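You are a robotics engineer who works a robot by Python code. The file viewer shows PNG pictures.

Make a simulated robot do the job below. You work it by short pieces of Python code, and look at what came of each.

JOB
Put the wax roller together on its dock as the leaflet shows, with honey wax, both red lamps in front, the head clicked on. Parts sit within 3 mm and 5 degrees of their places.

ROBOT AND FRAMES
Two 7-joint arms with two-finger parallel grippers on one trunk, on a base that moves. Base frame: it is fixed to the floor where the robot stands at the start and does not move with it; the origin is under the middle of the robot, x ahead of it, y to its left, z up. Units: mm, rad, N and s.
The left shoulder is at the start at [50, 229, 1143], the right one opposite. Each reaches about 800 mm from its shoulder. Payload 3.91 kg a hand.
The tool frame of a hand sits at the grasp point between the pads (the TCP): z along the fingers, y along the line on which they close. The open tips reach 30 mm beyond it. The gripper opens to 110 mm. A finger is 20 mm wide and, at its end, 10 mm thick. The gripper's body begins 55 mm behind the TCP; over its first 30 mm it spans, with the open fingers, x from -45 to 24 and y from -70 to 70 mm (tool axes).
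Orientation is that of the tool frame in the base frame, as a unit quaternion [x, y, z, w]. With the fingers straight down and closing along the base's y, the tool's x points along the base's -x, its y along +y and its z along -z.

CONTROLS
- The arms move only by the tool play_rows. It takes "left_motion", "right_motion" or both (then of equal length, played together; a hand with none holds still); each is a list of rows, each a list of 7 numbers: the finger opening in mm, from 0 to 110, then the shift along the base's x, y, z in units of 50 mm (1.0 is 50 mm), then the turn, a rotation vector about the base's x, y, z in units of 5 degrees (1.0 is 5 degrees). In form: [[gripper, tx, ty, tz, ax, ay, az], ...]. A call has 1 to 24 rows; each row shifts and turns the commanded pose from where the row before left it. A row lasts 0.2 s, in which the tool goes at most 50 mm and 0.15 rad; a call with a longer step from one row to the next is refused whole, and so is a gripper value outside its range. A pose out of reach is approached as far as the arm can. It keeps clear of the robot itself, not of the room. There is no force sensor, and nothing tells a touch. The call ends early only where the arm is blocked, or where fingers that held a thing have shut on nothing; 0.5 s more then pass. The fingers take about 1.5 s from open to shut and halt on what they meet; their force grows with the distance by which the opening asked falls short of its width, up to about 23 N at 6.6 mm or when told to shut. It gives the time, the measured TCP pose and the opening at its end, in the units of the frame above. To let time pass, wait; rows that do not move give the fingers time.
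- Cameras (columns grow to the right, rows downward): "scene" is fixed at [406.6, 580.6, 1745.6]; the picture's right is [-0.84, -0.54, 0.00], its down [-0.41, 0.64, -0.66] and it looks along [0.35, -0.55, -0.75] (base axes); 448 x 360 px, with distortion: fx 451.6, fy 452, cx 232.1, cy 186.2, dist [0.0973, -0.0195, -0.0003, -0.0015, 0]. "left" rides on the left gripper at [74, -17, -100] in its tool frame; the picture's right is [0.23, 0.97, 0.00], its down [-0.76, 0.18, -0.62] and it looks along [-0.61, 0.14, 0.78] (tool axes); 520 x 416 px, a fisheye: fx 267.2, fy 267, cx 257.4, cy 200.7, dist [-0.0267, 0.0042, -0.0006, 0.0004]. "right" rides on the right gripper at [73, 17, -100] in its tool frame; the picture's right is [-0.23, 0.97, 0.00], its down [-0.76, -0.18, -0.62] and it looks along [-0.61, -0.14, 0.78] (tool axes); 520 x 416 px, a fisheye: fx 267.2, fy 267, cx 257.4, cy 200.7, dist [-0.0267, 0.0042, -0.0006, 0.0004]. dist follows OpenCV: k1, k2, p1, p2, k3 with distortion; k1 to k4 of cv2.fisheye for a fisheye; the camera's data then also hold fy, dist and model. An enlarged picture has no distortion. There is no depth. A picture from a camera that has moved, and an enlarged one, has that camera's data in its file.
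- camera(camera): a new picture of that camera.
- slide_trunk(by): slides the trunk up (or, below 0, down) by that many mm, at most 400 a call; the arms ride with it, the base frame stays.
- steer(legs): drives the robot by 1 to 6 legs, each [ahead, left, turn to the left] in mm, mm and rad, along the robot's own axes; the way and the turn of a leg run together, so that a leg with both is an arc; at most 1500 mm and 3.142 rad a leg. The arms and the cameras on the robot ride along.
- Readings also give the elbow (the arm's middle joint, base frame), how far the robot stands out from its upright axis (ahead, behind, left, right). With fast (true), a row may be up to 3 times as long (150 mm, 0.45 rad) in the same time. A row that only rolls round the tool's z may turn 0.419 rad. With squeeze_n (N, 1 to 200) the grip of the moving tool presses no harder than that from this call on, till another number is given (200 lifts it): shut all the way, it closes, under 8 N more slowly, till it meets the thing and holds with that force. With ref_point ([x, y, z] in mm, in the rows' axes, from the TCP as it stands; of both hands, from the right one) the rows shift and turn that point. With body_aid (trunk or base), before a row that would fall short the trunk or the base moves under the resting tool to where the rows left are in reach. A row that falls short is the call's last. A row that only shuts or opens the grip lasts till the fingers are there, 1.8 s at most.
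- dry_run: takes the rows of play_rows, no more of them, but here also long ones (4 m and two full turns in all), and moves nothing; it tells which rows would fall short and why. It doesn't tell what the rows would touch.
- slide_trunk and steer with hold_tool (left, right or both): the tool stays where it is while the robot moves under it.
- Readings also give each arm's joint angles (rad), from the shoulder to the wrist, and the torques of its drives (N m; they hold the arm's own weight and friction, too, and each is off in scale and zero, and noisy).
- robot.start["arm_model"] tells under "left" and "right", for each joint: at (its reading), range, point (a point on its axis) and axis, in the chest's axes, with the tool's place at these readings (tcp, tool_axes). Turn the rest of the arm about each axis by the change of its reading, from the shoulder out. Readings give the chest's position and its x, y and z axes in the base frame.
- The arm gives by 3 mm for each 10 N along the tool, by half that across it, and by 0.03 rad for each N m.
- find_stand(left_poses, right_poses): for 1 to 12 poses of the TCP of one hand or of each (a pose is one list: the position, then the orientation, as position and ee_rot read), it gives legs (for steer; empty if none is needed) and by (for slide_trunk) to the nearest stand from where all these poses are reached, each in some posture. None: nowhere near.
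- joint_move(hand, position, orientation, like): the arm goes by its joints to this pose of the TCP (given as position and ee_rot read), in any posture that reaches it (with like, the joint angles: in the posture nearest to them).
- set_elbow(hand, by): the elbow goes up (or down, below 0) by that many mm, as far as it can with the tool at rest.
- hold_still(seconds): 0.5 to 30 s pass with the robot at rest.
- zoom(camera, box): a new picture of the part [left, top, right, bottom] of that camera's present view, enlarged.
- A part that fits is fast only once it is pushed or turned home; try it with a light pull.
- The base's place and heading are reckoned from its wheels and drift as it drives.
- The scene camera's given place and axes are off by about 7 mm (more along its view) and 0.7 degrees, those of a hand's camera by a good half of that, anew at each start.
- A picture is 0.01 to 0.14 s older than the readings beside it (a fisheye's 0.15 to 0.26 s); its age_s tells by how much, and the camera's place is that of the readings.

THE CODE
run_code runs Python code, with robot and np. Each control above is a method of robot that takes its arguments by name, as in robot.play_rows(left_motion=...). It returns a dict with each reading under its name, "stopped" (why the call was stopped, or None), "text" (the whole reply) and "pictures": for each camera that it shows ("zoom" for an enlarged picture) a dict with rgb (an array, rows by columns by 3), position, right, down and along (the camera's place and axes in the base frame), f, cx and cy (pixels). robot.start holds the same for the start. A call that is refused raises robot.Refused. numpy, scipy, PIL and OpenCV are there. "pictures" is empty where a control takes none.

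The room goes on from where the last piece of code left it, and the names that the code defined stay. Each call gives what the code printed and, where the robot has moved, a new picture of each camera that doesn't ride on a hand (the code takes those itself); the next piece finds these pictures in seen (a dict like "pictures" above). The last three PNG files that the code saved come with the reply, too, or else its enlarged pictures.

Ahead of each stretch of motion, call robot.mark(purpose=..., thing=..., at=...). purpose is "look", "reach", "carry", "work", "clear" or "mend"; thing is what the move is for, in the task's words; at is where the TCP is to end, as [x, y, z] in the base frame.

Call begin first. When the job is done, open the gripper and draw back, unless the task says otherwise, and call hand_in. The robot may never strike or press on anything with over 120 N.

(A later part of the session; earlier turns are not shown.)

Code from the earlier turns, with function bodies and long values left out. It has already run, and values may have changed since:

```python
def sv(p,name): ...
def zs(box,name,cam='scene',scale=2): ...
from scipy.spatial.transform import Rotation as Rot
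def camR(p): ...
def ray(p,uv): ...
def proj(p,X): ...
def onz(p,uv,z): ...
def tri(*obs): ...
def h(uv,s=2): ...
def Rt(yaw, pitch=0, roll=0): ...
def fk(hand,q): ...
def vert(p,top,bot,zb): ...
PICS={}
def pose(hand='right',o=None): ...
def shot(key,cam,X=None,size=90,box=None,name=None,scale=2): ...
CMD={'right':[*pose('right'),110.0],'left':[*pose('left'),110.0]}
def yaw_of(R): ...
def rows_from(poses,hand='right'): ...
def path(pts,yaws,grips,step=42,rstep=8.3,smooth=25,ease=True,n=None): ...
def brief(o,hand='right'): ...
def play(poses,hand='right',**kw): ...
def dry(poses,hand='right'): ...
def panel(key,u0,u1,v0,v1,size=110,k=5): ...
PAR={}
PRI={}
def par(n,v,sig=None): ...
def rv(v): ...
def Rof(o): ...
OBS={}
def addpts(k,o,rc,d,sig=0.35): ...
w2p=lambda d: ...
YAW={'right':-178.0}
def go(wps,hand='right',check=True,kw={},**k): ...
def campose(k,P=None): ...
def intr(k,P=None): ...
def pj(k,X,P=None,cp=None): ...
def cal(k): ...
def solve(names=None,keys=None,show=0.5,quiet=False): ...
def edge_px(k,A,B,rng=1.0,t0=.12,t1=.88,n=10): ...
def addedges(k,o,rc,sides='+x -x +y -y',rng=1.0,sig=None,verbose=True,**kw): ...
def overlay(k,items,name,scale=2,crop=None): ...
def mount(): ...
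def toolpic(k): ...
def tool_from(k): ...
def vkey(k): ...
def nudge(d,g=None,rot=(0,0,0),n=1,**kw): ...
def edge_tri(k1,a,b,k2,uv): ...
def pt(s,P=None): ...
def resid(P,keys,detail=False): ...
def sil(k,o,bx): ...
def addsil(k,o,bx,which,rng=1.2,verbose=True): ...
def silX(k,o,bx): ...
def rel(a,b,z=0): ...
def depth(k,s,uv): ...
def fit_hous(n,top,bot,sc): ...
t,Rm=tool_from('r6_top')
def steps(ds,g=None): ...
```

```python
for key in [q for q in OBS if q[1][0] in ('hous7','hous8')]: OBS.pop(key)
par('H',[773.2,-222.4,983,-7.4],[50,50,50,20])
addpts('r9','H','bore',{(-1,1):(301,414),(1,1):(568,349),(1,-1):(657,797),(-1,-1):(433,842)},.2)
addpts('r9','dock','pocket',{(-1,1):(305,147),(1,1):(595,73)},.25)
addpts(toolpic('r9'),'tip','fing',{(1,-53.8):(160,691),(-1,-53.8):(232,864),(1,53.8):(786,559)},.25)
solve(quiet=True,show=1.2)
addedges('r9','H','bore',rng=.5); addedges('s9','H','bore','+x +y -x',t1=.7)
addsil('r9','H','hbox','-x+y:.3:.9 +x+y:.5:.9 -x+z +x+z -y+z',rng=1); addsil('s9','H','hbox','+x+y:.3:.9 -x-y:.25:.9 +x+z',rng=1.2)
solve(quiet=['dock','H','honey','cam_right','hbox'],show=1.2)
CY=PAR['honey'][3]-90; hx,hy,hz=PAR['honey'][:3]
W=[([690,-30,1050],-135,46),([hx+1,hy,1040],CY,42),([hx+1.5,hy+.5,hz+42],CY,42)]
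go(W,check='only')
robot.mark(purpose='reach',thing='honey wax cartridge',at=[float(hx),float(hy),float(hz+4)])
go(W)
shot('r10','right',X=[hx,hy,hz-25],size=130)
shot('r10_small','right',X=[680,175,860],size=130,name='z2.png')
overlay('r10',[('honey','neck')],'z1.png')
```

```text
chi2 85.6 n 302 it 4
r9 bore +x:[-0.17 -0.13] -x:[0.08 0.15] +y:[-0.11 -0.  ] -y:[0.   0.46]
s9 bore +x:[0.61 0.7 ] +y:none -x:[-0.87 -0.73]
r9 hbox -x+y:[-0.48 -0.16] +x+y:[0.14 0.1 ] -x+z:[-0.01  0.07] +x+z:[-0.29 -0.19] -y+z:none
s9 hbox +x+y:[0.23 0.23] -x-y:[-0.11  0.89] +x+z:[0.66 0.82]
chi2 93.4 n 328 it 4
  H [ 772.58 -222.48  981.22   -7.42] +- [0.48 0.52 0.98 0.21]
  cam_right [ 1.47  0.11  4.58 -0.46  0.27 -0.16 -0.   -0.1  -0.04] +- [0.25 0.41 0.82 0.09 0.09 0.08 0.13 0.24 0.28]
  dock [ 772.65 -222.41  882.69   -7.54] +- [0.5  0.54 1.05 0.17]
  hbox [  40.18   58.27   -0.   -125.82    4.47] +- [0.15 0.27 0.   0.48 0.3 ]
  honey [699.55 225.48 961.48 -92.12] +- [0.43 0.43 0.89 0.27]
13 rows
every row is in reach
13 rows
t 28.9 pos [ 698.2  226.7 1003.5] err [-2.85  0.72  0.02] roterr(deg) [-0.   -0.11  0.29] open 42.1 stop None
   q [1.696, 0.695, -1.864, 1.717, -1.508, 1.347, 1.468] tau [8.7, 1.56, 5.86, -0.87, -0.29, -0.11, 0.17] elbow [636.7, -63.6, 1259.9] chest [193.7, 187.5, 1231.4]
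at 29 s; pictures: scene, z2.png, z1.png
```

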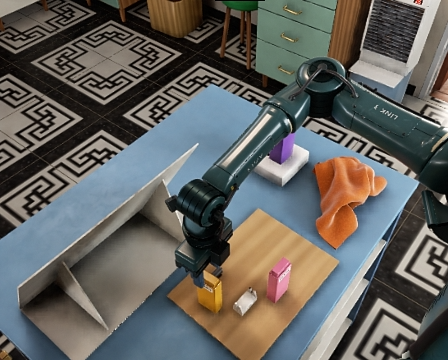

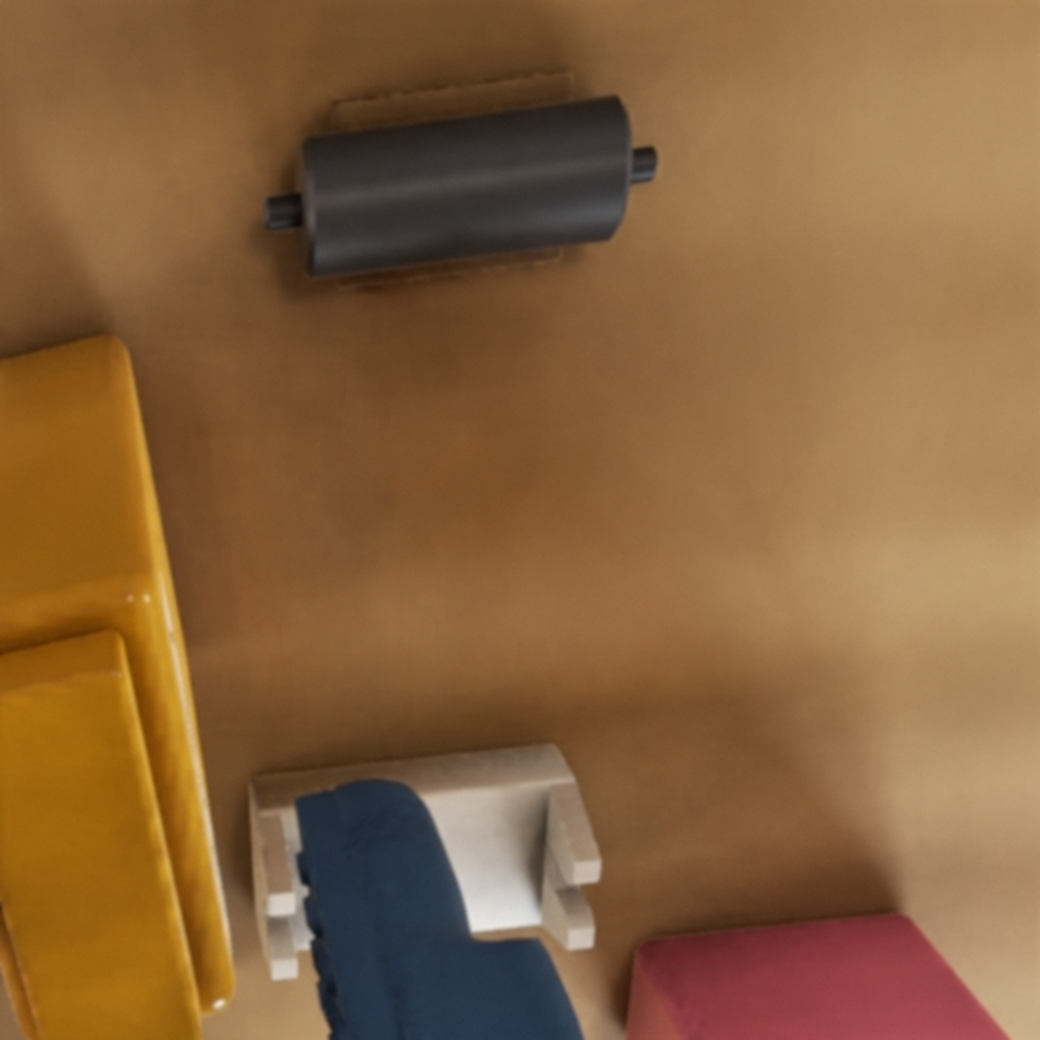

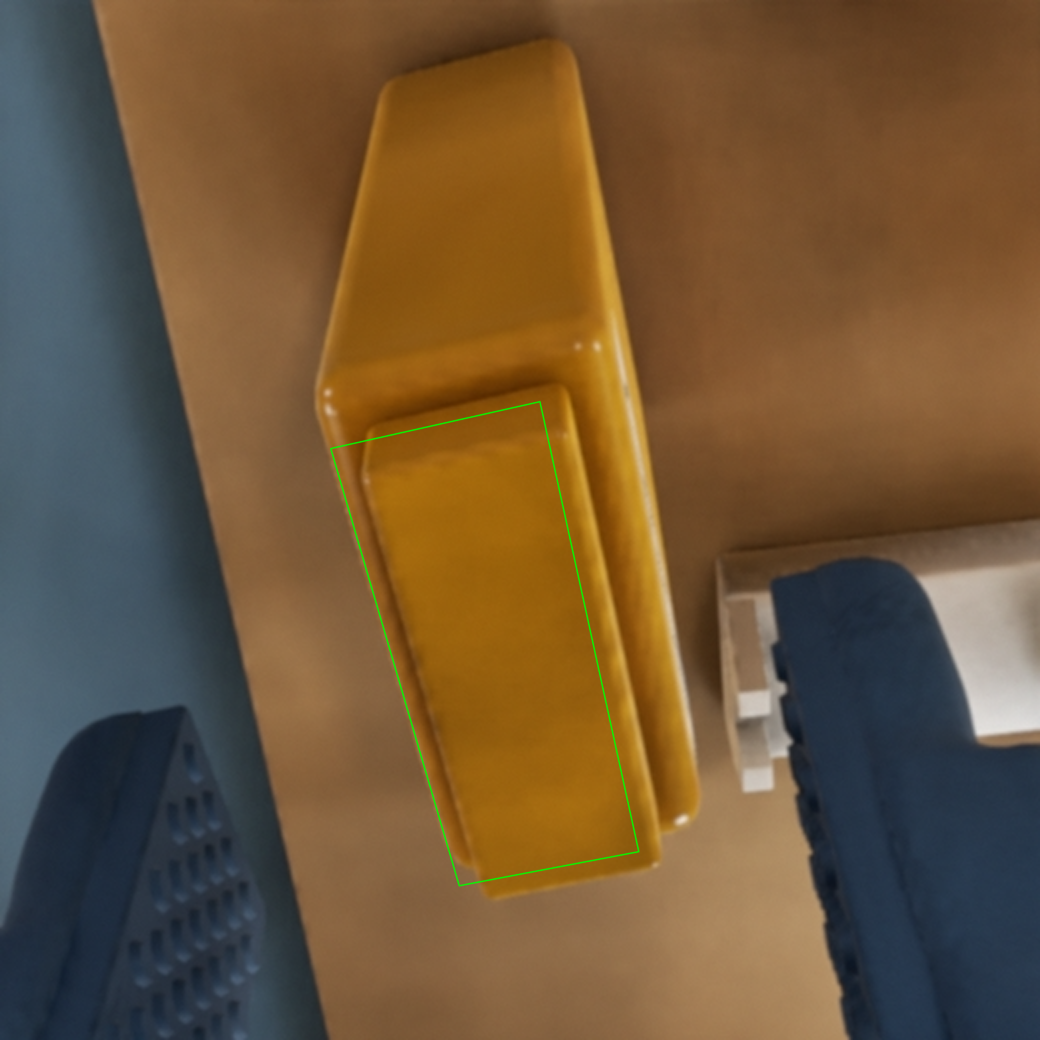

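```python
def vkey(k):
    p=PICS[k]
    if p['cam']=='scene': return None
    n='v_%s_%s'%(p['cam'],'_'.join('%.1f'%v for v in p['tool'][0]))
    if n not in PAR: par(n,[0]*6,[1,1,1,.17,.17,.17])
    return n
for n in PRI:
    if n.startswith('v_'): PRI[n][1][:]=[1,1,1,.17,.17,.17]
addpts('r10','honey','neck',{(-1,1):(363,477),(1,1):(571,431),(1,-1):(662,867),(-1,-1):(489,901)},.25)
solve(quiet=True,show=1.2)
par('cbox',[24,48,-9,-113,2.5],[3,3,3,4,1])
for it,rg in enumerate((2,.8)):
    addsil('r10','honey','cbox','-x+y +y-z -x+z',rng=rg,verbose=it)
    addsil('s_honey','honey','cbox','-x+y +x-y -x-z',rng=rg,verbose=it)
    addsil('r3_small','honey','cbox','+x-z +x-y -x+y:.6:.95',rng=rg,verbose=it)
    addsil('r1_small','honey','cbox','+x-y -y-z +x+z',rng=rg,verbose=it)
    addsil('r2_small','honey','cbox','-x+y:.55:.95',rng=rg,verbose=it)
    addsil('r4_small','honey','cbox','+x-z +x-y:.05:.8',rng=rg,verbose=it)
    solve(quiet=['honey','cbox','neck',PICS['r10']['vk']] if it else True,show=1.2)
def intool(k,n,z=0):
    t,Rm=tool_from(k); X=PAR[n][:3]+Rof(PAR[n])@[0,0,z]; print('tool',t,'yaw',round(yaw_of(Rot.from_matrix(Rm)),2),'tool z',Rm[:,2]*57.3,'|',n,'minus tool',X-t,'in tool',Rm.T@(X-t)); return X-t
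d=intool('r10','honey')
overlay('r10',[('honey','neck')]+silX('r10','honey','cbox'),'z1.png')
```

```text
chi2 91.8 n 336 it 4
chi2 112.5 n 366 it 3
r10 cbox -x+y:[0.22 0.21] +y-z:[-0.05 -0.04] -x+z:[0.06 0.22]
s_honey cbox -x+y:[0.04 0.08] +x-y:[-0.06  0.01] -x-z:[-0.04 -0.03]
r3_small cbox +x-z:[-0.01  0.02] +x-y:[-0.08  0.04] -x+y:[0.03 0.04]
r1_small cbox +x-y:[0.04 0.01] -y-z:[-0.05 -0.07] +x+z:[0.28 0.07]
r2_small cbox -x+y:[-0.31 -0.29]
r4_small cbox +x-z:[ 0.12 -0.13] +x-y:[-0.03 -0.02]
chi2 110.7 n 366 it 3
  cbox [  23.9    48.25  -19.49 -114.45    2.89] +- [0.36 0.36 1.07 0.53 0.58]
  honey [698.98 224.64 962.61 -92.03] +- [0.54 0.52 1.03 0.19]
  neck [16.05 39.79  0.  ] +- [0.14 0.17 0.  ]
  v_right_698_227_1004_178 [ 1.57  1.32 -0.53 -0.17  0.23 -0.1 ] +- [0.62 0.58 0.63 0.12 0.12 0.15]
tool [ 698.63  226.55 1002.63] yaw 177.93 tool z [ -0.14  -0.23 -57.3 ] | honey minus tool [  0.36  -1.91 -40.02] in tool [ 0.52  1.73 40.02]
at 29 s; pictures: z1.png
```

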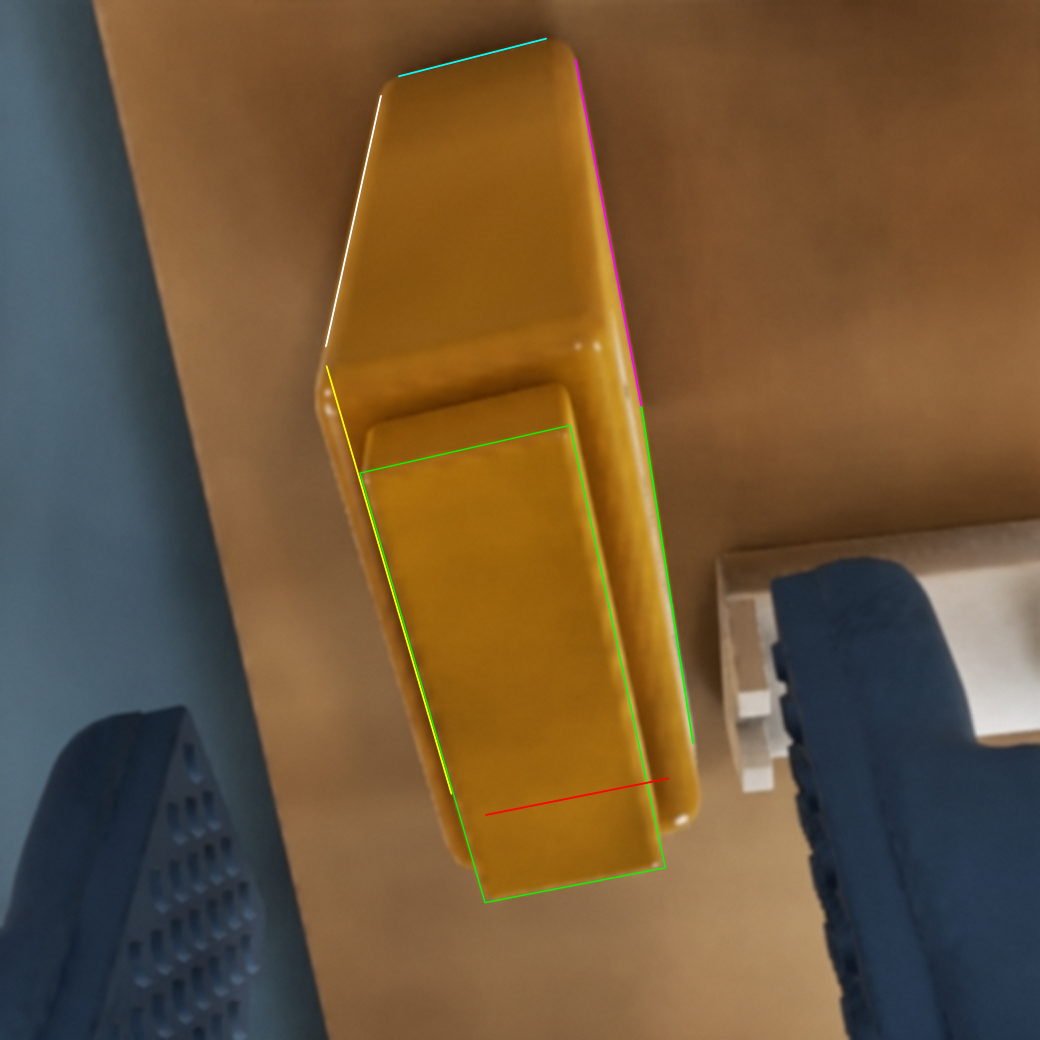

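```python
for key in [q for q in OBS if q[1][1]=='cbox' and len(q)==3 and q[1][4]==1 and q[2][4]==1]: OBS.pop(key)
print('neck height',depth('s_honey',('honey','neck',-1,-1),(400,346)),depth('r3_small',('honey','neck',1,1),(210,539)),depth('r3_small',('honey','neck',1,-1),(378,783)),depth('r10',('honey','neck',1,1),(568,381)))
PRI['cbox'][0][2]=-9; PRI['cbox'][1][2]=.7; PAR['cbox'][2]=-9
addsil('r10','honey','cbox','-x+z +x+z +x+y',rng=.6)
addedges('r10','honey','neck','+x -y',rng=.5)
solve(quiet=['honey','cbox','neck'],show=1.2)
d=intool('r10','honey')
go([(CMD['right'][0]+d+[0,0,4],CY,34)],step=20)
shot('r11','right',X=[hx,hy,hz-15],size=170)
overlay('r11',[('honey','neck')]+silX('r11','honey','cbox'),'z1.png')
```

```text
neck height [0.06 0.04 7.81] [0.15 0.02 8.72] [-0.16 -0.07  8.26] [0.02 0.12 9.14]
r10 cbox -x+z:[0.32 0.27] +x+z:not a silhouette of -y+z +y-z -x+z +x-z -x+y +x-y +x+y:not a silhouette of -y+z +y-z -x+z +x-z -x+y +x-y
r10 neck +x:[0.4  0.44] -y:[-0.39 -0.33]
chi2 98.5 n 368 it 3
  cbox [  23.8    47.95   -9.33 -114.26    2.55] +- [0.36 0.36 0.58 0.53 0.58]
  honey [699.21 224.6  962.5  -92.03] +- [0.54 0.52 1.03 0.2 ]
  neck [16.25 39.96  0.  ] +- [0.16 0.18 0.  ]
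   res ('r10', ('honey', 'neck', 1, 1)) [ 0.04 -1.38]
tool [ 697.87  226.81 1002.23] yaw 177.9 tool z [  0.1   -0.25 -57.3 ] | honey minus tool [  1.34  -2.2  -39.73] in tool [ 1.34  1.98 39.74]
3 rows
t 29.8 pos [700.4 222.8 966.6] err [-1.99 -0.98 -1.15] roterr(deg) [-0.   -0.11  0.29] open 35.1 stop None
   q [1.663, 0.681, -1.925, 1.695, -1.538, 1.269, 1.463] tau [8.31, 1.2, 5.82, -0.79, -0.27, -0.09, 0.12] elbow [639.0, -62.2, 1245.3] chest [194.3, 187.0, 1229.3]
at 30 s; pictures: scene, z1.png
```

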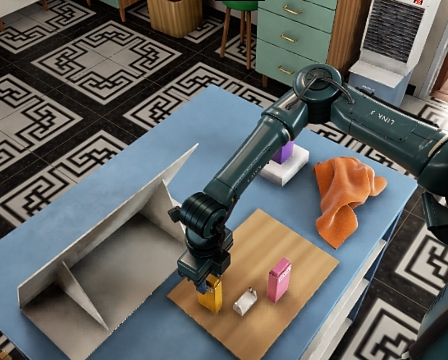

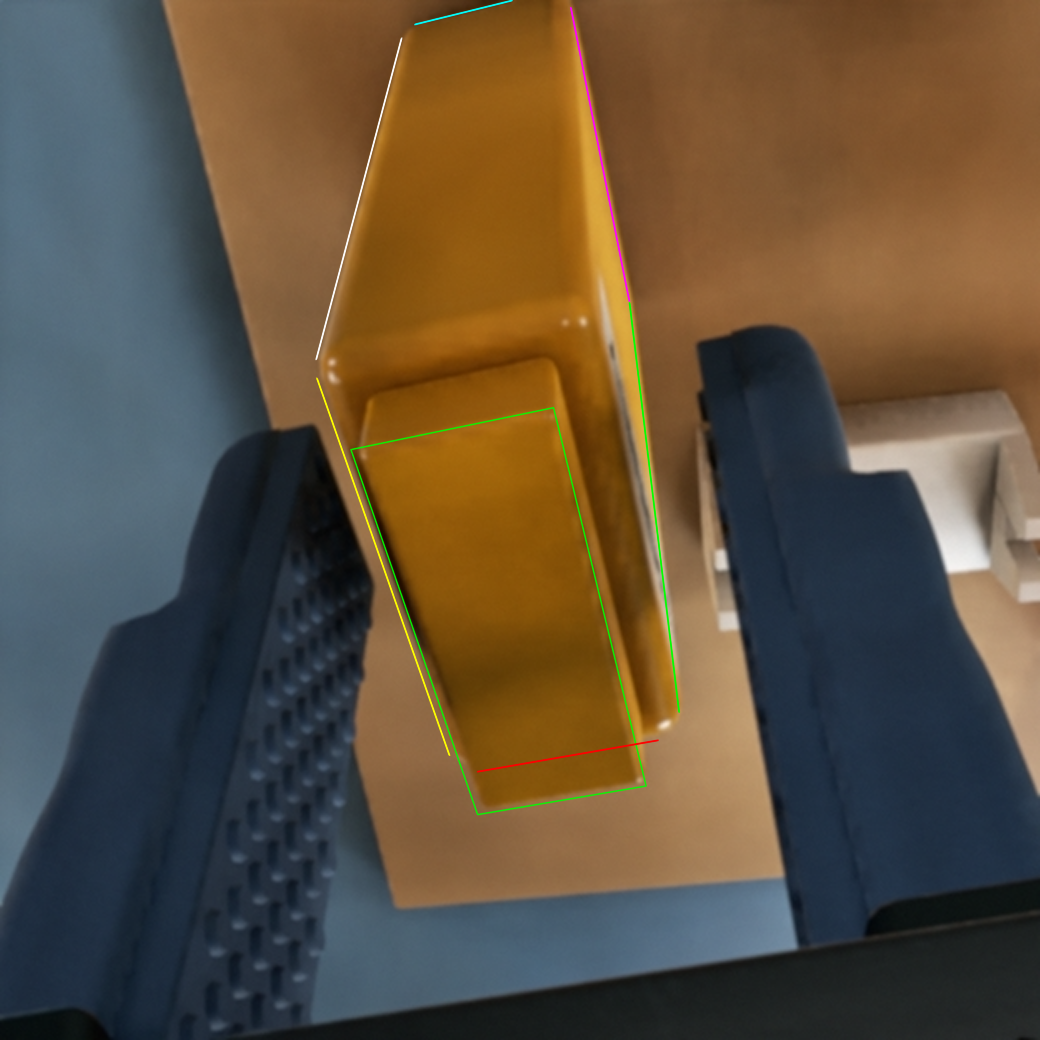

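```python
for key in [q for q in OBS if q[0]=='r10' and q[1][1]=='neck']: OBS.pop(key)
addpts('r10','honey','neck',{(-1,1):(362,474),(1,1):(571,428),(1,-1):(663,867),(-1,-1):(488,901)},.25)
addpts('r11','honey','neck',{(-1,1):(358,451),(1,1):(556,411),(1,-1):(645,784),(-1,-1):(480,810)},.25)
solve(quiet=True,show=1.2)
addsil('r11','honey','cbox','-x+y +x-y:.05:.6',rng=.8)
solve(quiet=['honey','cbox','neck'],show=1.2)
d=intool('r11','honey',-18)
P=nudge([0,d[1],0],28) if abs(d[1])>0.5 else []
c0=P[-1] if P else CMD['right']
play(P+[(c0[0],c0[1],0.0)])
shot('r12','right',box=[160,50,330,240],name='z1.png')
```

```text
chi2 106.4 n 372 it 3
r11 cbox -x+y:[ 0.28 -0.4 ] +x-y:[-0.3  -0.37]
chi2 109.5 n 376 it 3
  cbox [  23.92   48.25   -9.79 -114.41    2.91] +- [0.31 0.36 0.58 0.51 0.55]
  honey [698.95 224.65 962.51 -92.01] +- [0.52 0.48 1.   0.18]
  neck [16.03 39.8   0.  ] +- [0.13 0.17 0.  ]
tool [700.03 223.41 967.53] yaw 178.07 tool z [  0.09  -0.07 -57.3 ] | honey minus tool [ -1.07   1.24 -23.02] in tool [-1.15 -1.23 23.01]
t 30.5 pos [701.1 224.6 966.8] err [-1.29 -0.41 -0.95] roterr(deg) [-0.12 -0.23  0.29] open 23.7 stop None
   q [1.663, 0.675, -1.923, 1.691, -1.538, 1.271, 1.463] tau [8.31, 0.75, 6.01, -0.61, -0.08, -0.07, 0.13] elbow [640.7, -59.5, 1244.9] chest [194.3, 187.0, 1229.3]
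at 31 s; pictures: scene, z1.png
```

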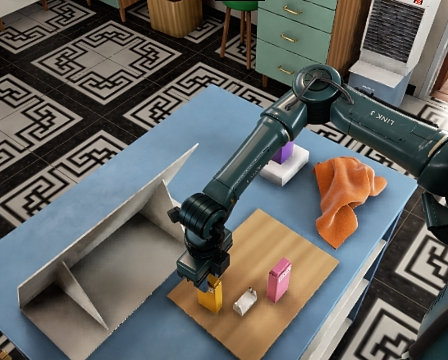

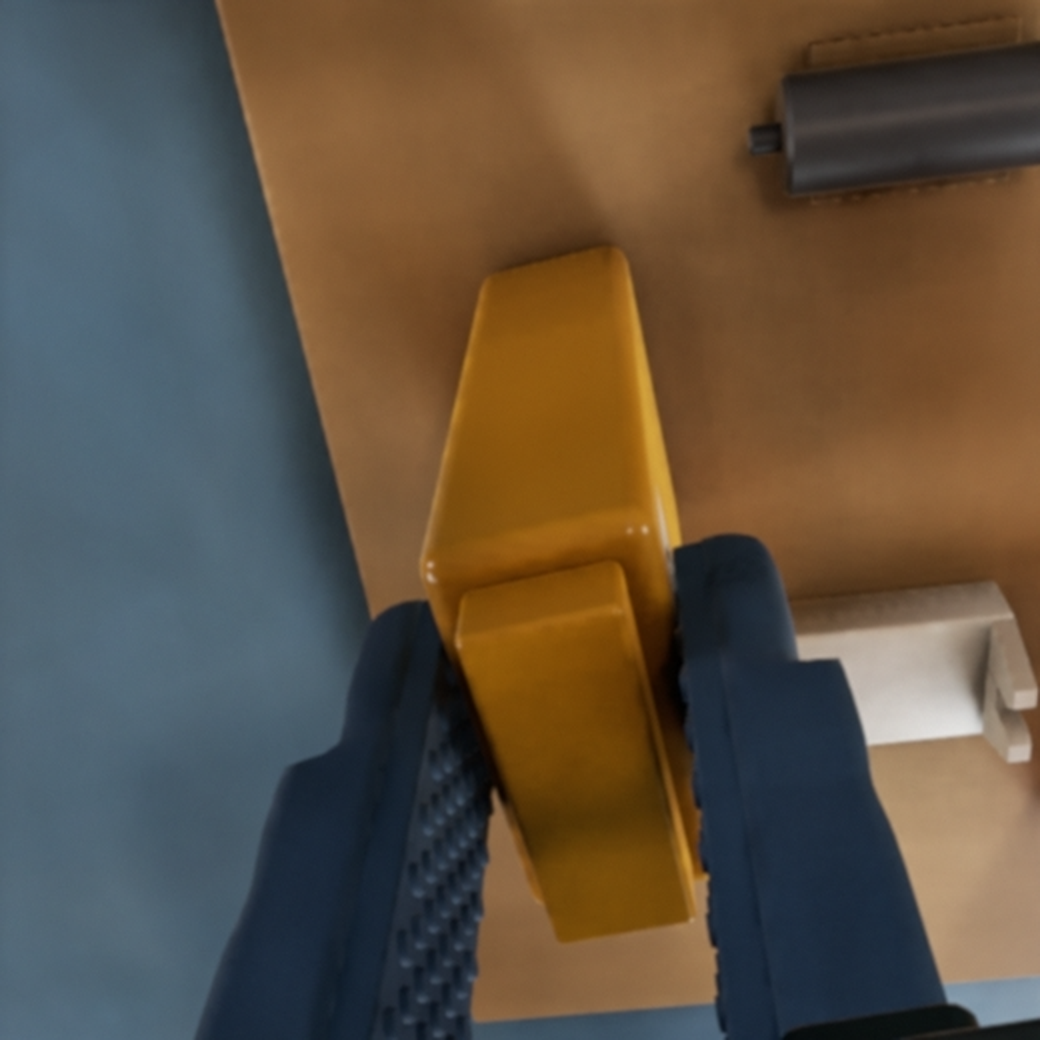

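```python
Hx,Hy,Hz,Hyaw=PAR['H']; DY=CY+(Hyaw-PAR['honey'][3]); print(PAR['H'],DY)
c=CMD['right'][0]
W=[([c[0],c[1],1025],CY,0),([705,10,1120],CY+38,0),([Hx+1.2,Hy+2.2,1135],DY,0),([Hx+1.2,Hy+2.2,1111],DY,0)]
go(W,check='only')
robot.mark(purpose='carry',thing='honey wax cartridge into the heater',at=[float(Hx),float(Hy),1016])
go(W,smooth=18)
shot('r13','right',box=[160,50,330,240],name='z3.png')
shot('r13_bot','right',box=[210,45,300,135],name='z1.png')
shot('s13','scene',X=[772,-221,1030],size=80,name='z2.png')
```

```text
[ 772.52 -222.16  981.69   -7.44] -97.55520597395927
14 rows
every row is in reach
14 rows
t 33.9 pos [ 774.3 -220.5 1109. ] err [ 0.58 -0.54 -2.  ] roterr(deg) [ 0.09  0.08 -0.15] open 23.1 stop None
   q [1.901, 1.562, -1.689, 1.375, -1.607, 1.778, -1.192] tau [3.68, -3.66, 6.29, 0.37, -0.12, 0.02, 0.18] elbow [485.9, -272.0, 1240.4] chest [193.6, 188.0, 1232.0]
at 34 s; pictures: scene, z3.png, z1.png, z2.png
```

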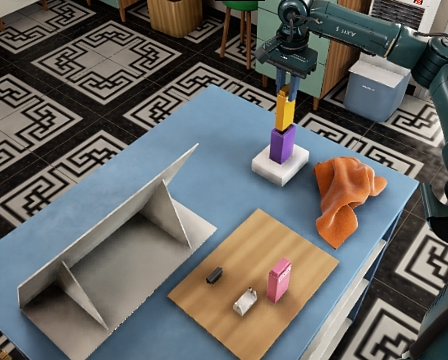

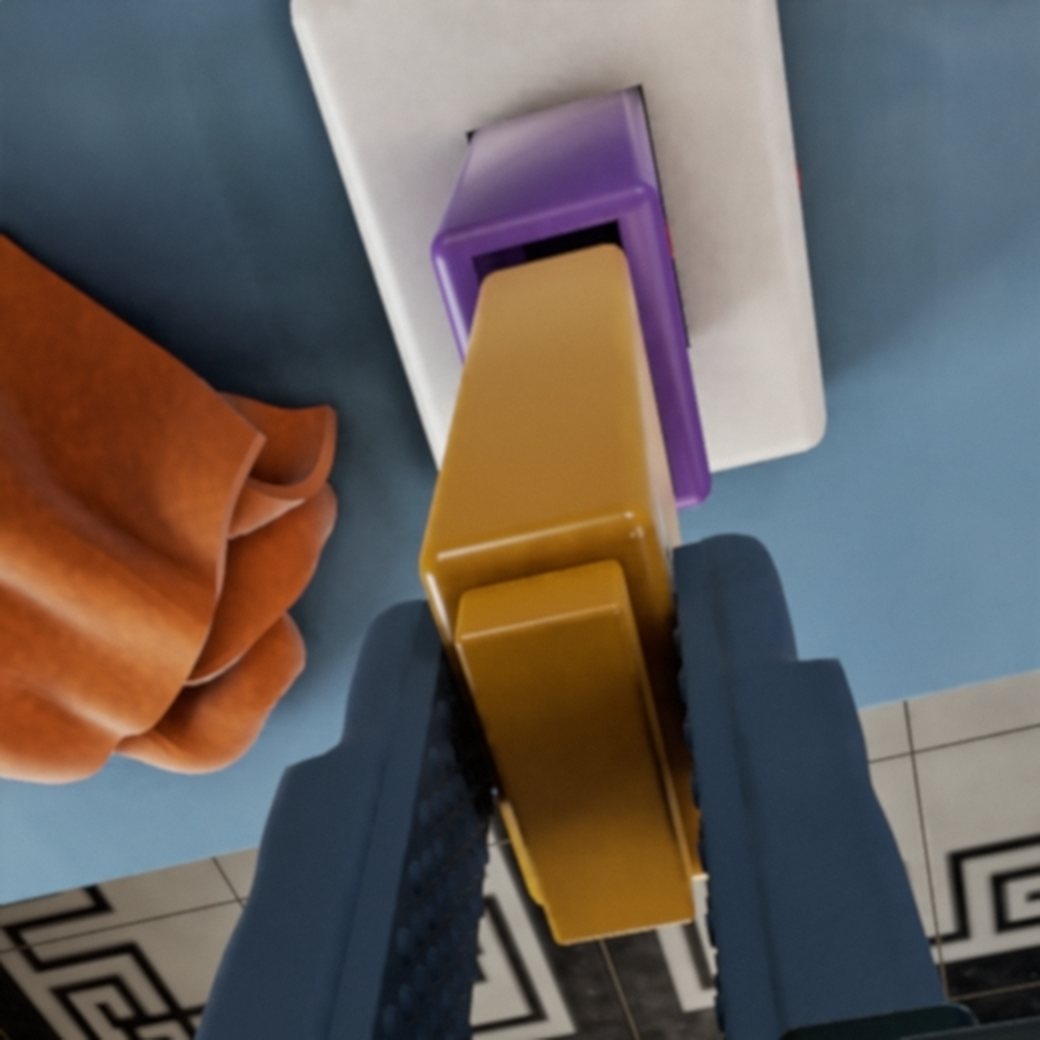

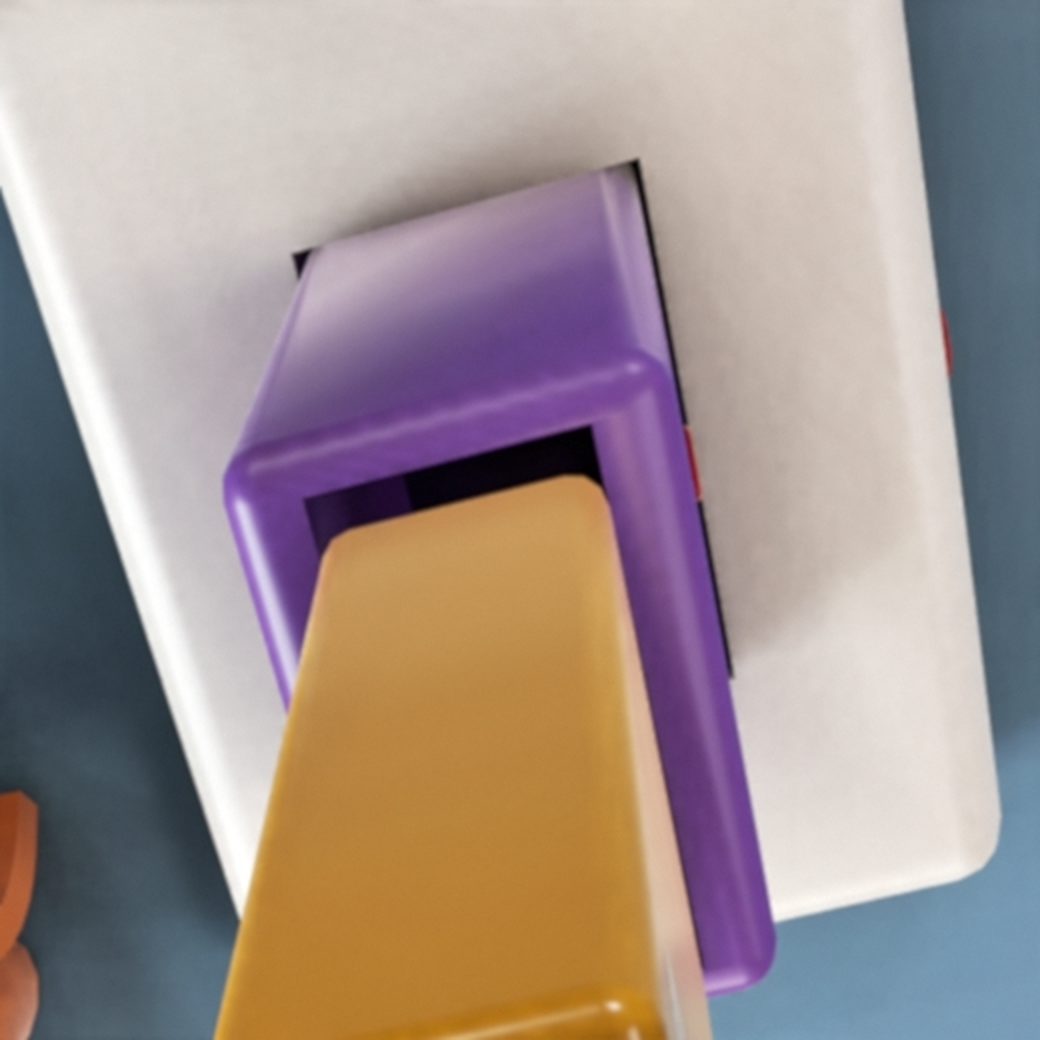

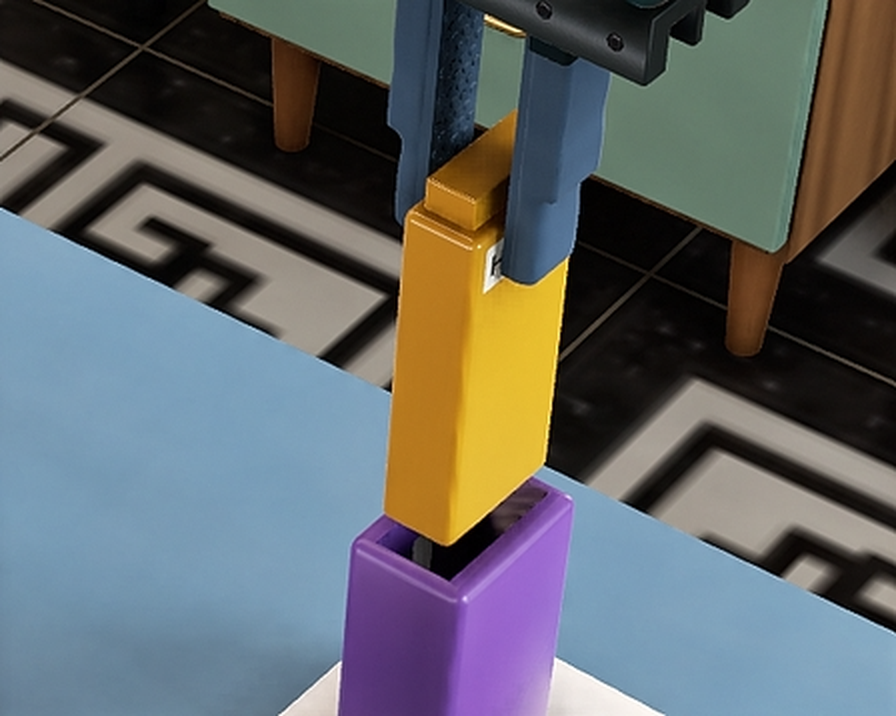

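```python
par('c13',[773.5,-222,1104,-7.5,0,0],[50,50,50,20,1,1])
addpts('r13','c13','neck',{(-1,1):(455,641),(1,1):(627,603),(1,-1):(695,920),(-1,-1):(559,946)},.25)
addpts('r13_bot','H','bore',{(-1,1):(303,499),(1,1):(592,424)},.2)
addpts('r13_bot','dock','pocket',{(-1,1):(291,254),(1,1):(639,158),(1,-1):(735,679)},.25)
addpts('s13','c13','neck',{(1,1):(427,178),(-1,1):(476,202)},.6)
solve(quiet=True,show=1.2)
for it,rg in enumerate((2,.8)):
    addsil('r13_bot','c13','cbox','-x+y:.05:.7 +y-z +x-y:.05:.2',rng=rg,verbose=it)
    addsil('r13','c13','cbox','-x+y +x-y:.05:.6',rng=rg,verbose=it)
    addsil('s13','c13','cbox','+x+y -x-y:.05:.6 +y-z -x-z',rng=rg,verbose=it)
    addedges('r13_bot','H','bore','+y',rng=.6,verbose=it); addsil('r13_bot','H','hbox','-x+y:.35:.9 -x+z:.4:.95 +x+z:.05:.4',rng=.8,verbose=it)
    addsil('s13','H','hbox','+x+y:.6:.95 -x-y:.55:.95',rng=1.2,verbose=it)
    solve(quiet=['c13','H','cbox'] if it else True,show=1.2)
print('top',rel('c13','H'),'bottom',rel('c13','H',PAR['cbox'][3]),'yaw',PAR['c13'][3]-PAR['H'][3]); intool('r13','c13')
overlay('r13_bot',[('H','bore')]+silX('r13_bot','c13','cbox'),'z1.png',4,crop=[400,700,1500,1500])
overlay('s13',[('H','bore')]+silX('s13','c13','cbox'),'z2.png',6,crop=[900,1200,1850,2000])
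```

```text
chi2 118.6 n 398 it 3
chi2 148.4 n 424 it 3
r13_bot cbox -x+y:[-0.04  0.03] +y-z:[ 0.08 -0.14] +x-y:none
r13 cbox -x+y:[-0.46  0.49] +x-y:none
s13 cbox +x+y:[ 0.18 -0.2 ] -x-y:[-0.32 -0.02] +y-z:[0.12 0.13] -x-z:[ 0.27 -0.03]
r13_bot bore +y:[0.06 0.07]
r13_bot hbox -x+y:[-0.17 -0.06] -x+z:[-0.28  0.05] +x+z:[-0.01 -0.05]
s13 hbox +x+y:[0.11 0.11] -x-y:[ 0.41 -0.25]
chi2 129.4 n 424 it 3
  H [ 772.57 -222.18  981.57   -7.52] +- [0.58 0.64 1.11 0.2 ]
  c13 [ 774.56 -222.6  1104.62   -7.83    0.12    0.57] +- [0.6  0.71 1.11 0.3  0.17 0.15]
  cbox [  23.98   48.29   -9.82 -114.15    3.04] +- [0.3  0.33 0.57 0.43 0.52]
top [  2.03  -0.16 123.05] bottom [ 0.88 -0.08  8.91] yaw -0.31148192107173145
tool [ 774.59 -220.6  1108.65] yaw -97.78 tool z [ -0.03   0.18 -57.3 ] | c13 minus tool [-0.03 -2.   -4.03] in tool [-2.    0.25  4.02]
at 34 s; pictures: z1.png, z2.png
```

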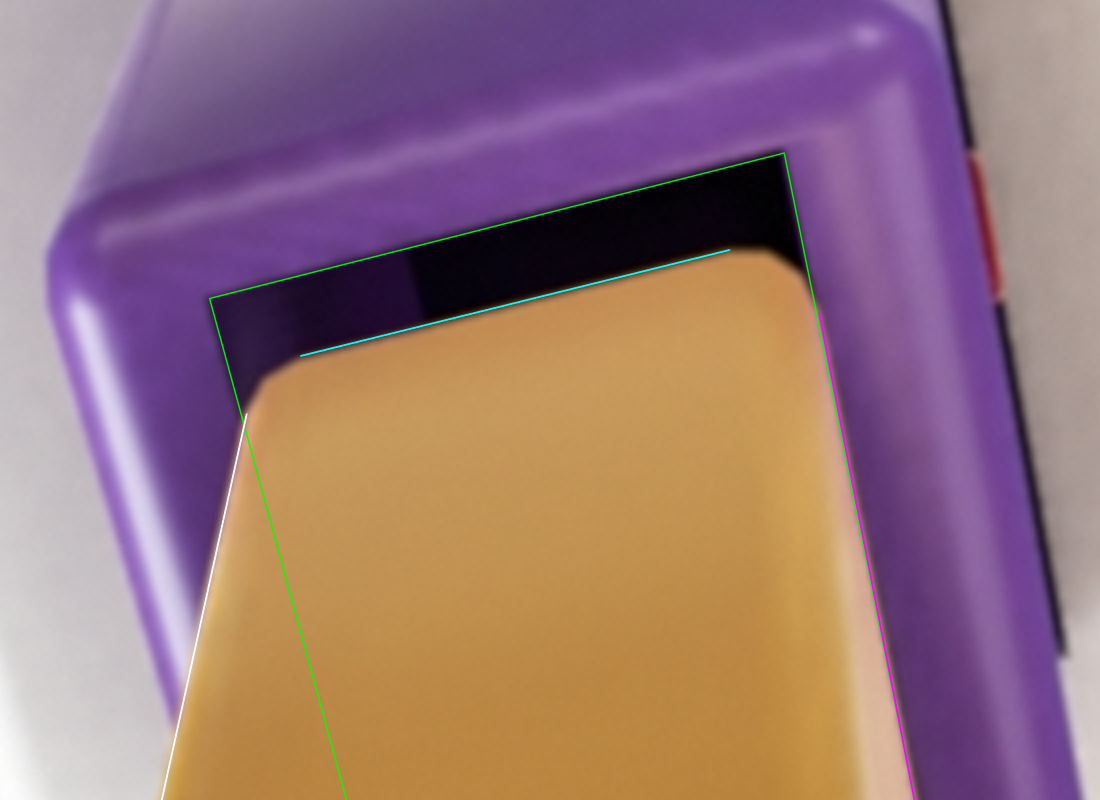

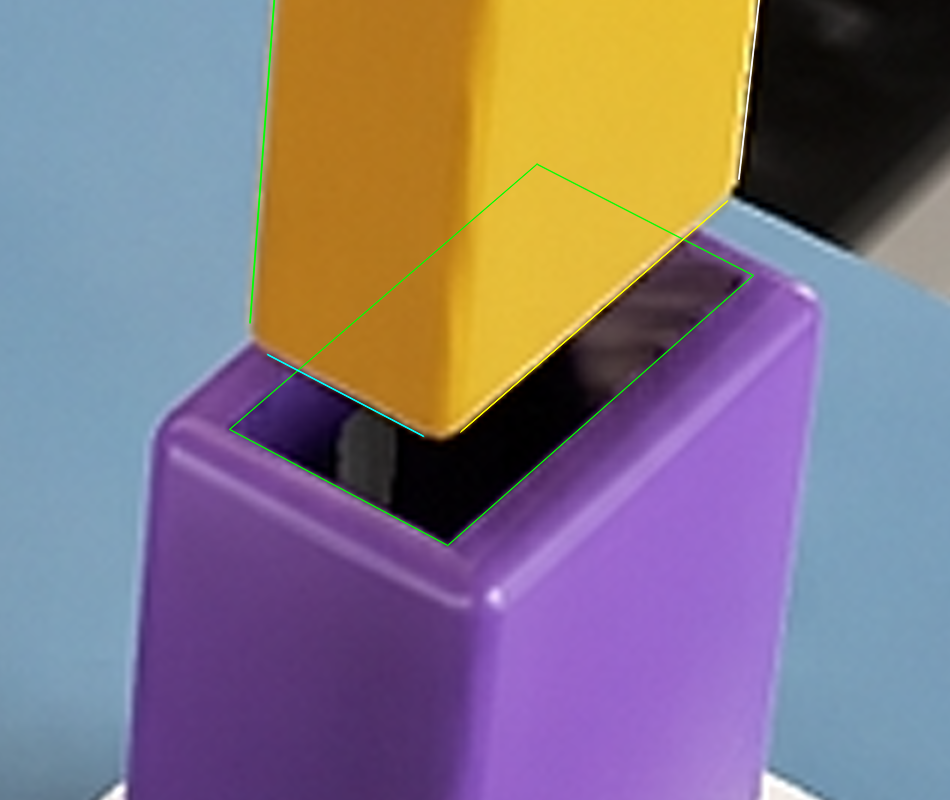

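```python
def steps(ds,g=None,rot=(0,0,0)):
    p,R,g0=CMD['right']; R=Rot.from_rotvec(rot,degrees=True)*R; return [(p+np.array(d,float),R,g0 if g is None else g) for d in ds]
play(steps([[-1.6,.4,-z] for z in (3,6,9,13,20)],rot=(-0.05,-0.4,0.3)))
shot('r14','right',box=[160,50,330,240],name='z1.png')
shot('s14','scene',X=[772,-221,1020],size=80,name='z2.png')
```

```text
t 35.3 pos [ 772.8 -220.1 1088.8] err [ 0.68 -0.54 -2.2 ] roterr(deg) [ 0.05  0.4  -0.04] open 23.1 stop None
   q [1.862, 1.58, -1.71, 1.398, -1.599, 1.719, -1.196] tau [3.18, -2.21, 6.51, 0.01, -0.12, 0.04, 0.12] elbow [479.9, -273.8, 1232.8] chest [193.7, 187.9, 1232.0]
at 35 s; pictures: scene, z1.png, z2.png
```

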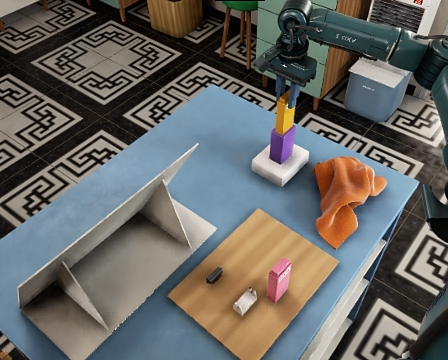

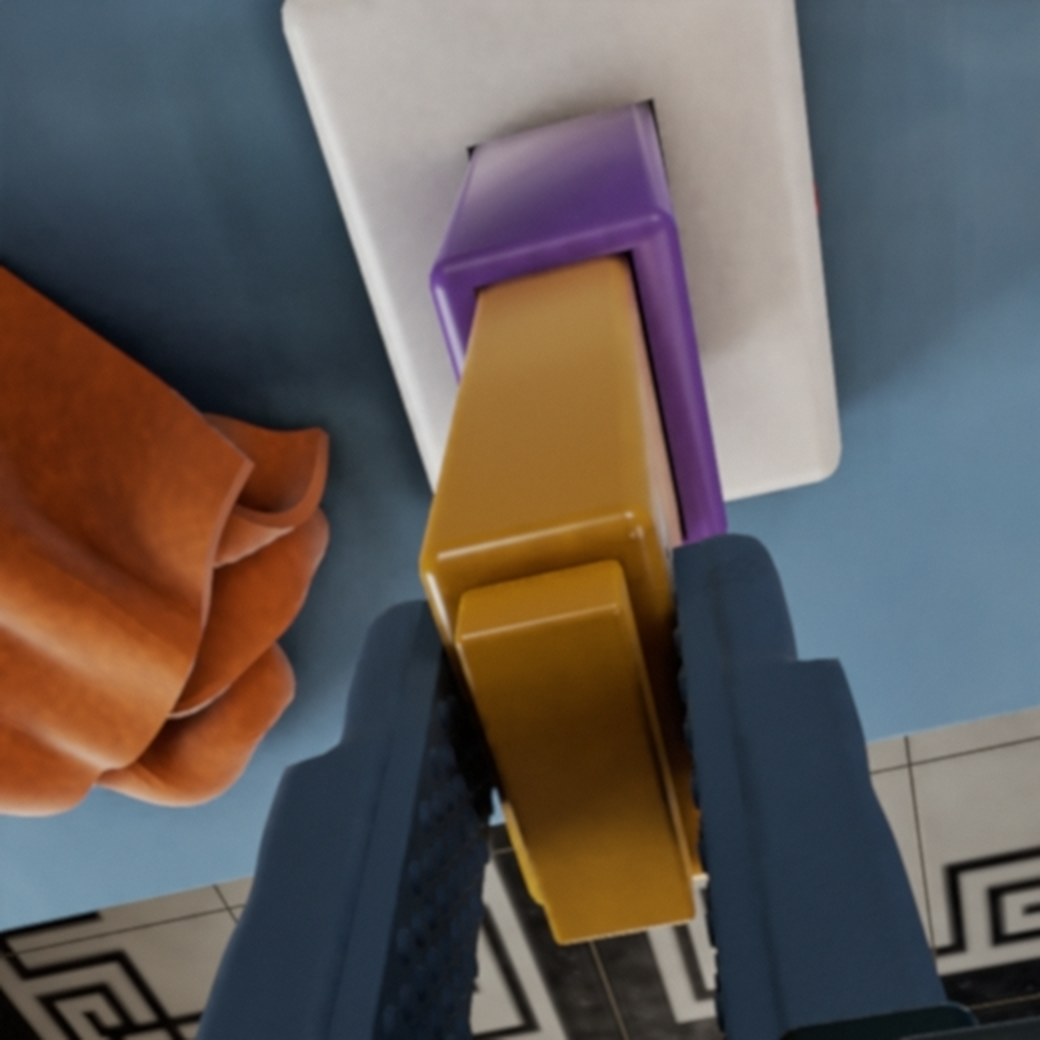

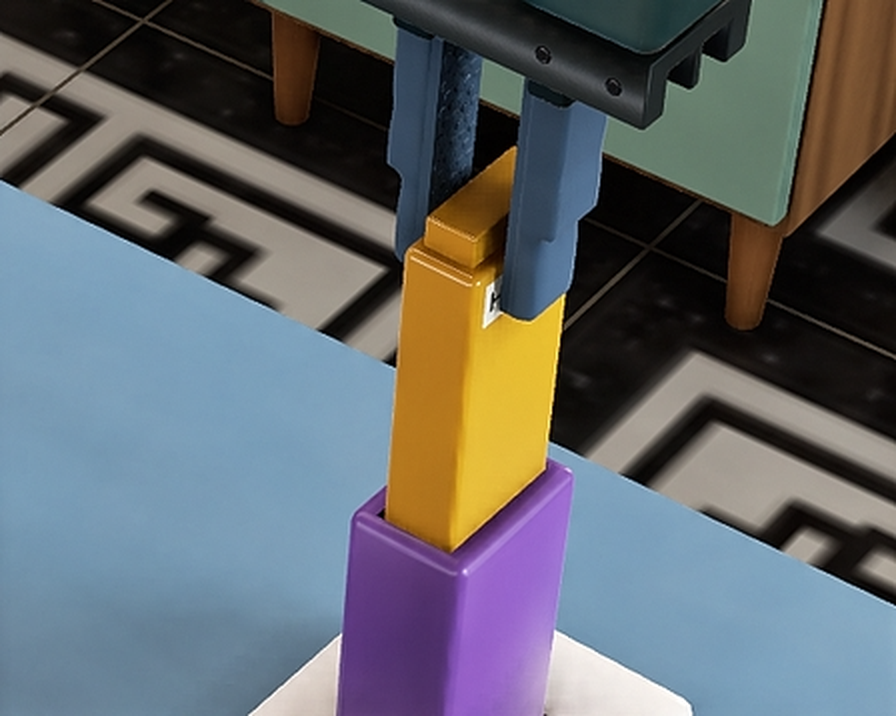

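```python
play(steps([[0,0,-z] for z in (12,28,44,57,66,71,74.5)]))
shot('r15','right',box=[160,50,330,240],name='z1.png')
shot('s15','scene',X=[772,-221,965],size=80,name='z2.png')
```

```text
t 37.0 pos [ 771.6 -220.6 1015.3] err [-0.52 -1.04 -1.2 ] roterr(deg) [ 0.12  0.31 -0.04] open 23.1 stop None
   q [1.717, 1.592, -1.799, 1.408, -1.559, 1.487, -1.194] tau [2.97, 0.08, 6.22, -0.12, -0.12, 0.14, 0.1] elbow [475.4, -274.7, 1229.8] chest [193.8, 188.0, 1232.0]
at 37 s; pictures: scene, z1.png, z2.png
```

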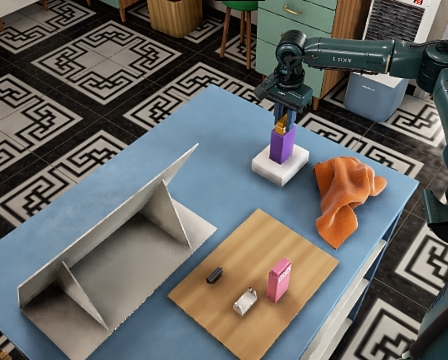

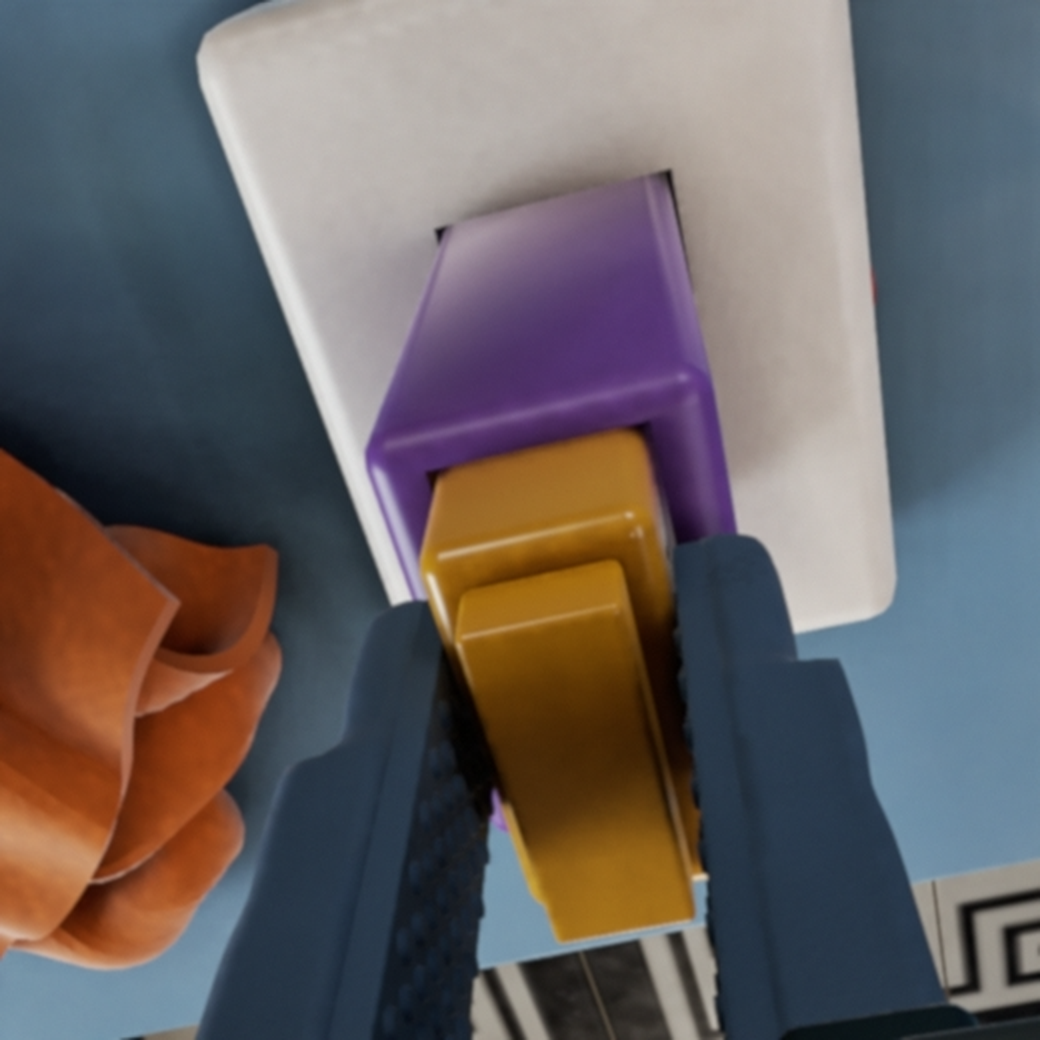

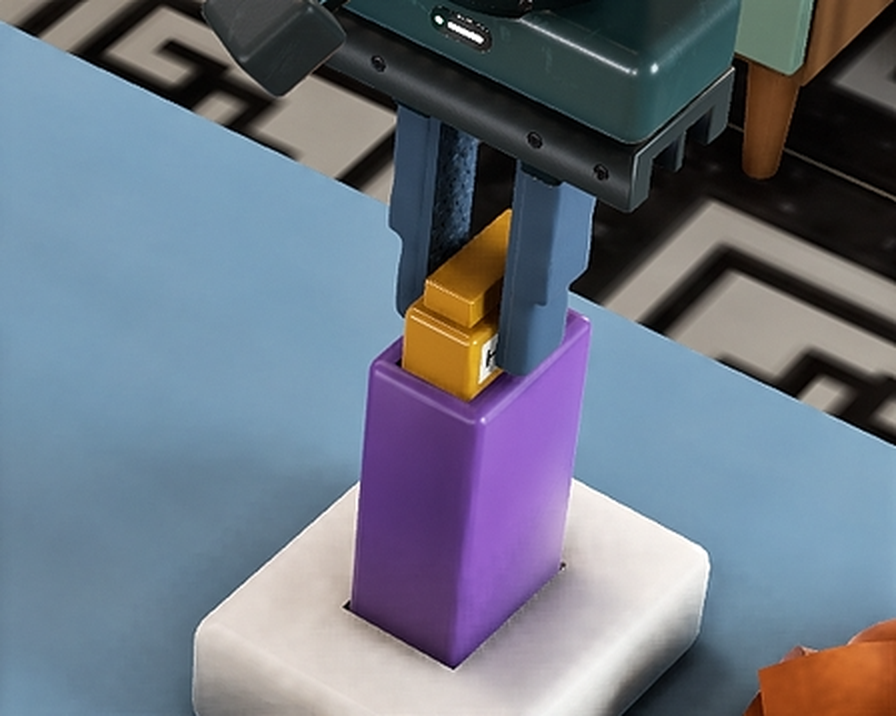

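```python
play(steps([[0,0,-2]]))
robot.mark(purpose='clear',thing='honey wax cartridge in the heater',at=[772,-220,1060])
play(steps([[0,0,0.5]],34)+steps([[0,0,1.5]],40)+steps([[0,0,12],[0,0,32],[0,0,46]],42,rot=(0.05,0.4,0)))
YAW['right']=yaw_of(CMD['right'][1])
shot('r16','right',X=[773,-222,1000],size=130,name='z1.png')
shot('s16','scene',X=[772,-221,965],size=80,name='z2.png')
shot('s16_head','scene',X=[675,175,860],size=70,name='z3.png')
```

```text
t 37.4 pos [ 772.1 -220.8 1015.8] err [-0.02 -1.24  1.3 ] roterr(deg) [ 0.11  0.15 -0.04] open 23.1 stop None
   q [1.714, 1.59, -1.801, 1.407, -1.559, 1.482, -1.194] tau [2.05, -0.92, 5.45, -0.27, 0.05, -0.07, 0.17] elbow [475.4, -274.7, 1229.8] chest [193.4, 188.1, 1232.0]
t 39.3 pos [ 770.6 -220.6 1061.5] err [-1.52 -1.04  1.  ] roterr(deg) [ 0.06 -0.25 -0.12] open 40.2 stop None
   q [1.765, 1.6, -1.702, 1.422, -1.585, 1.628, -1.189] tau [3.12, -1.67, 6.52, 0.28, -0.23, 0.05, 0.16] elbow [472.6, -271.8, 1232.8] chest [193.6, 188.0, 1232.0]
at 39 s; pictures: scene, z1.png, z2.png, z3.png
```

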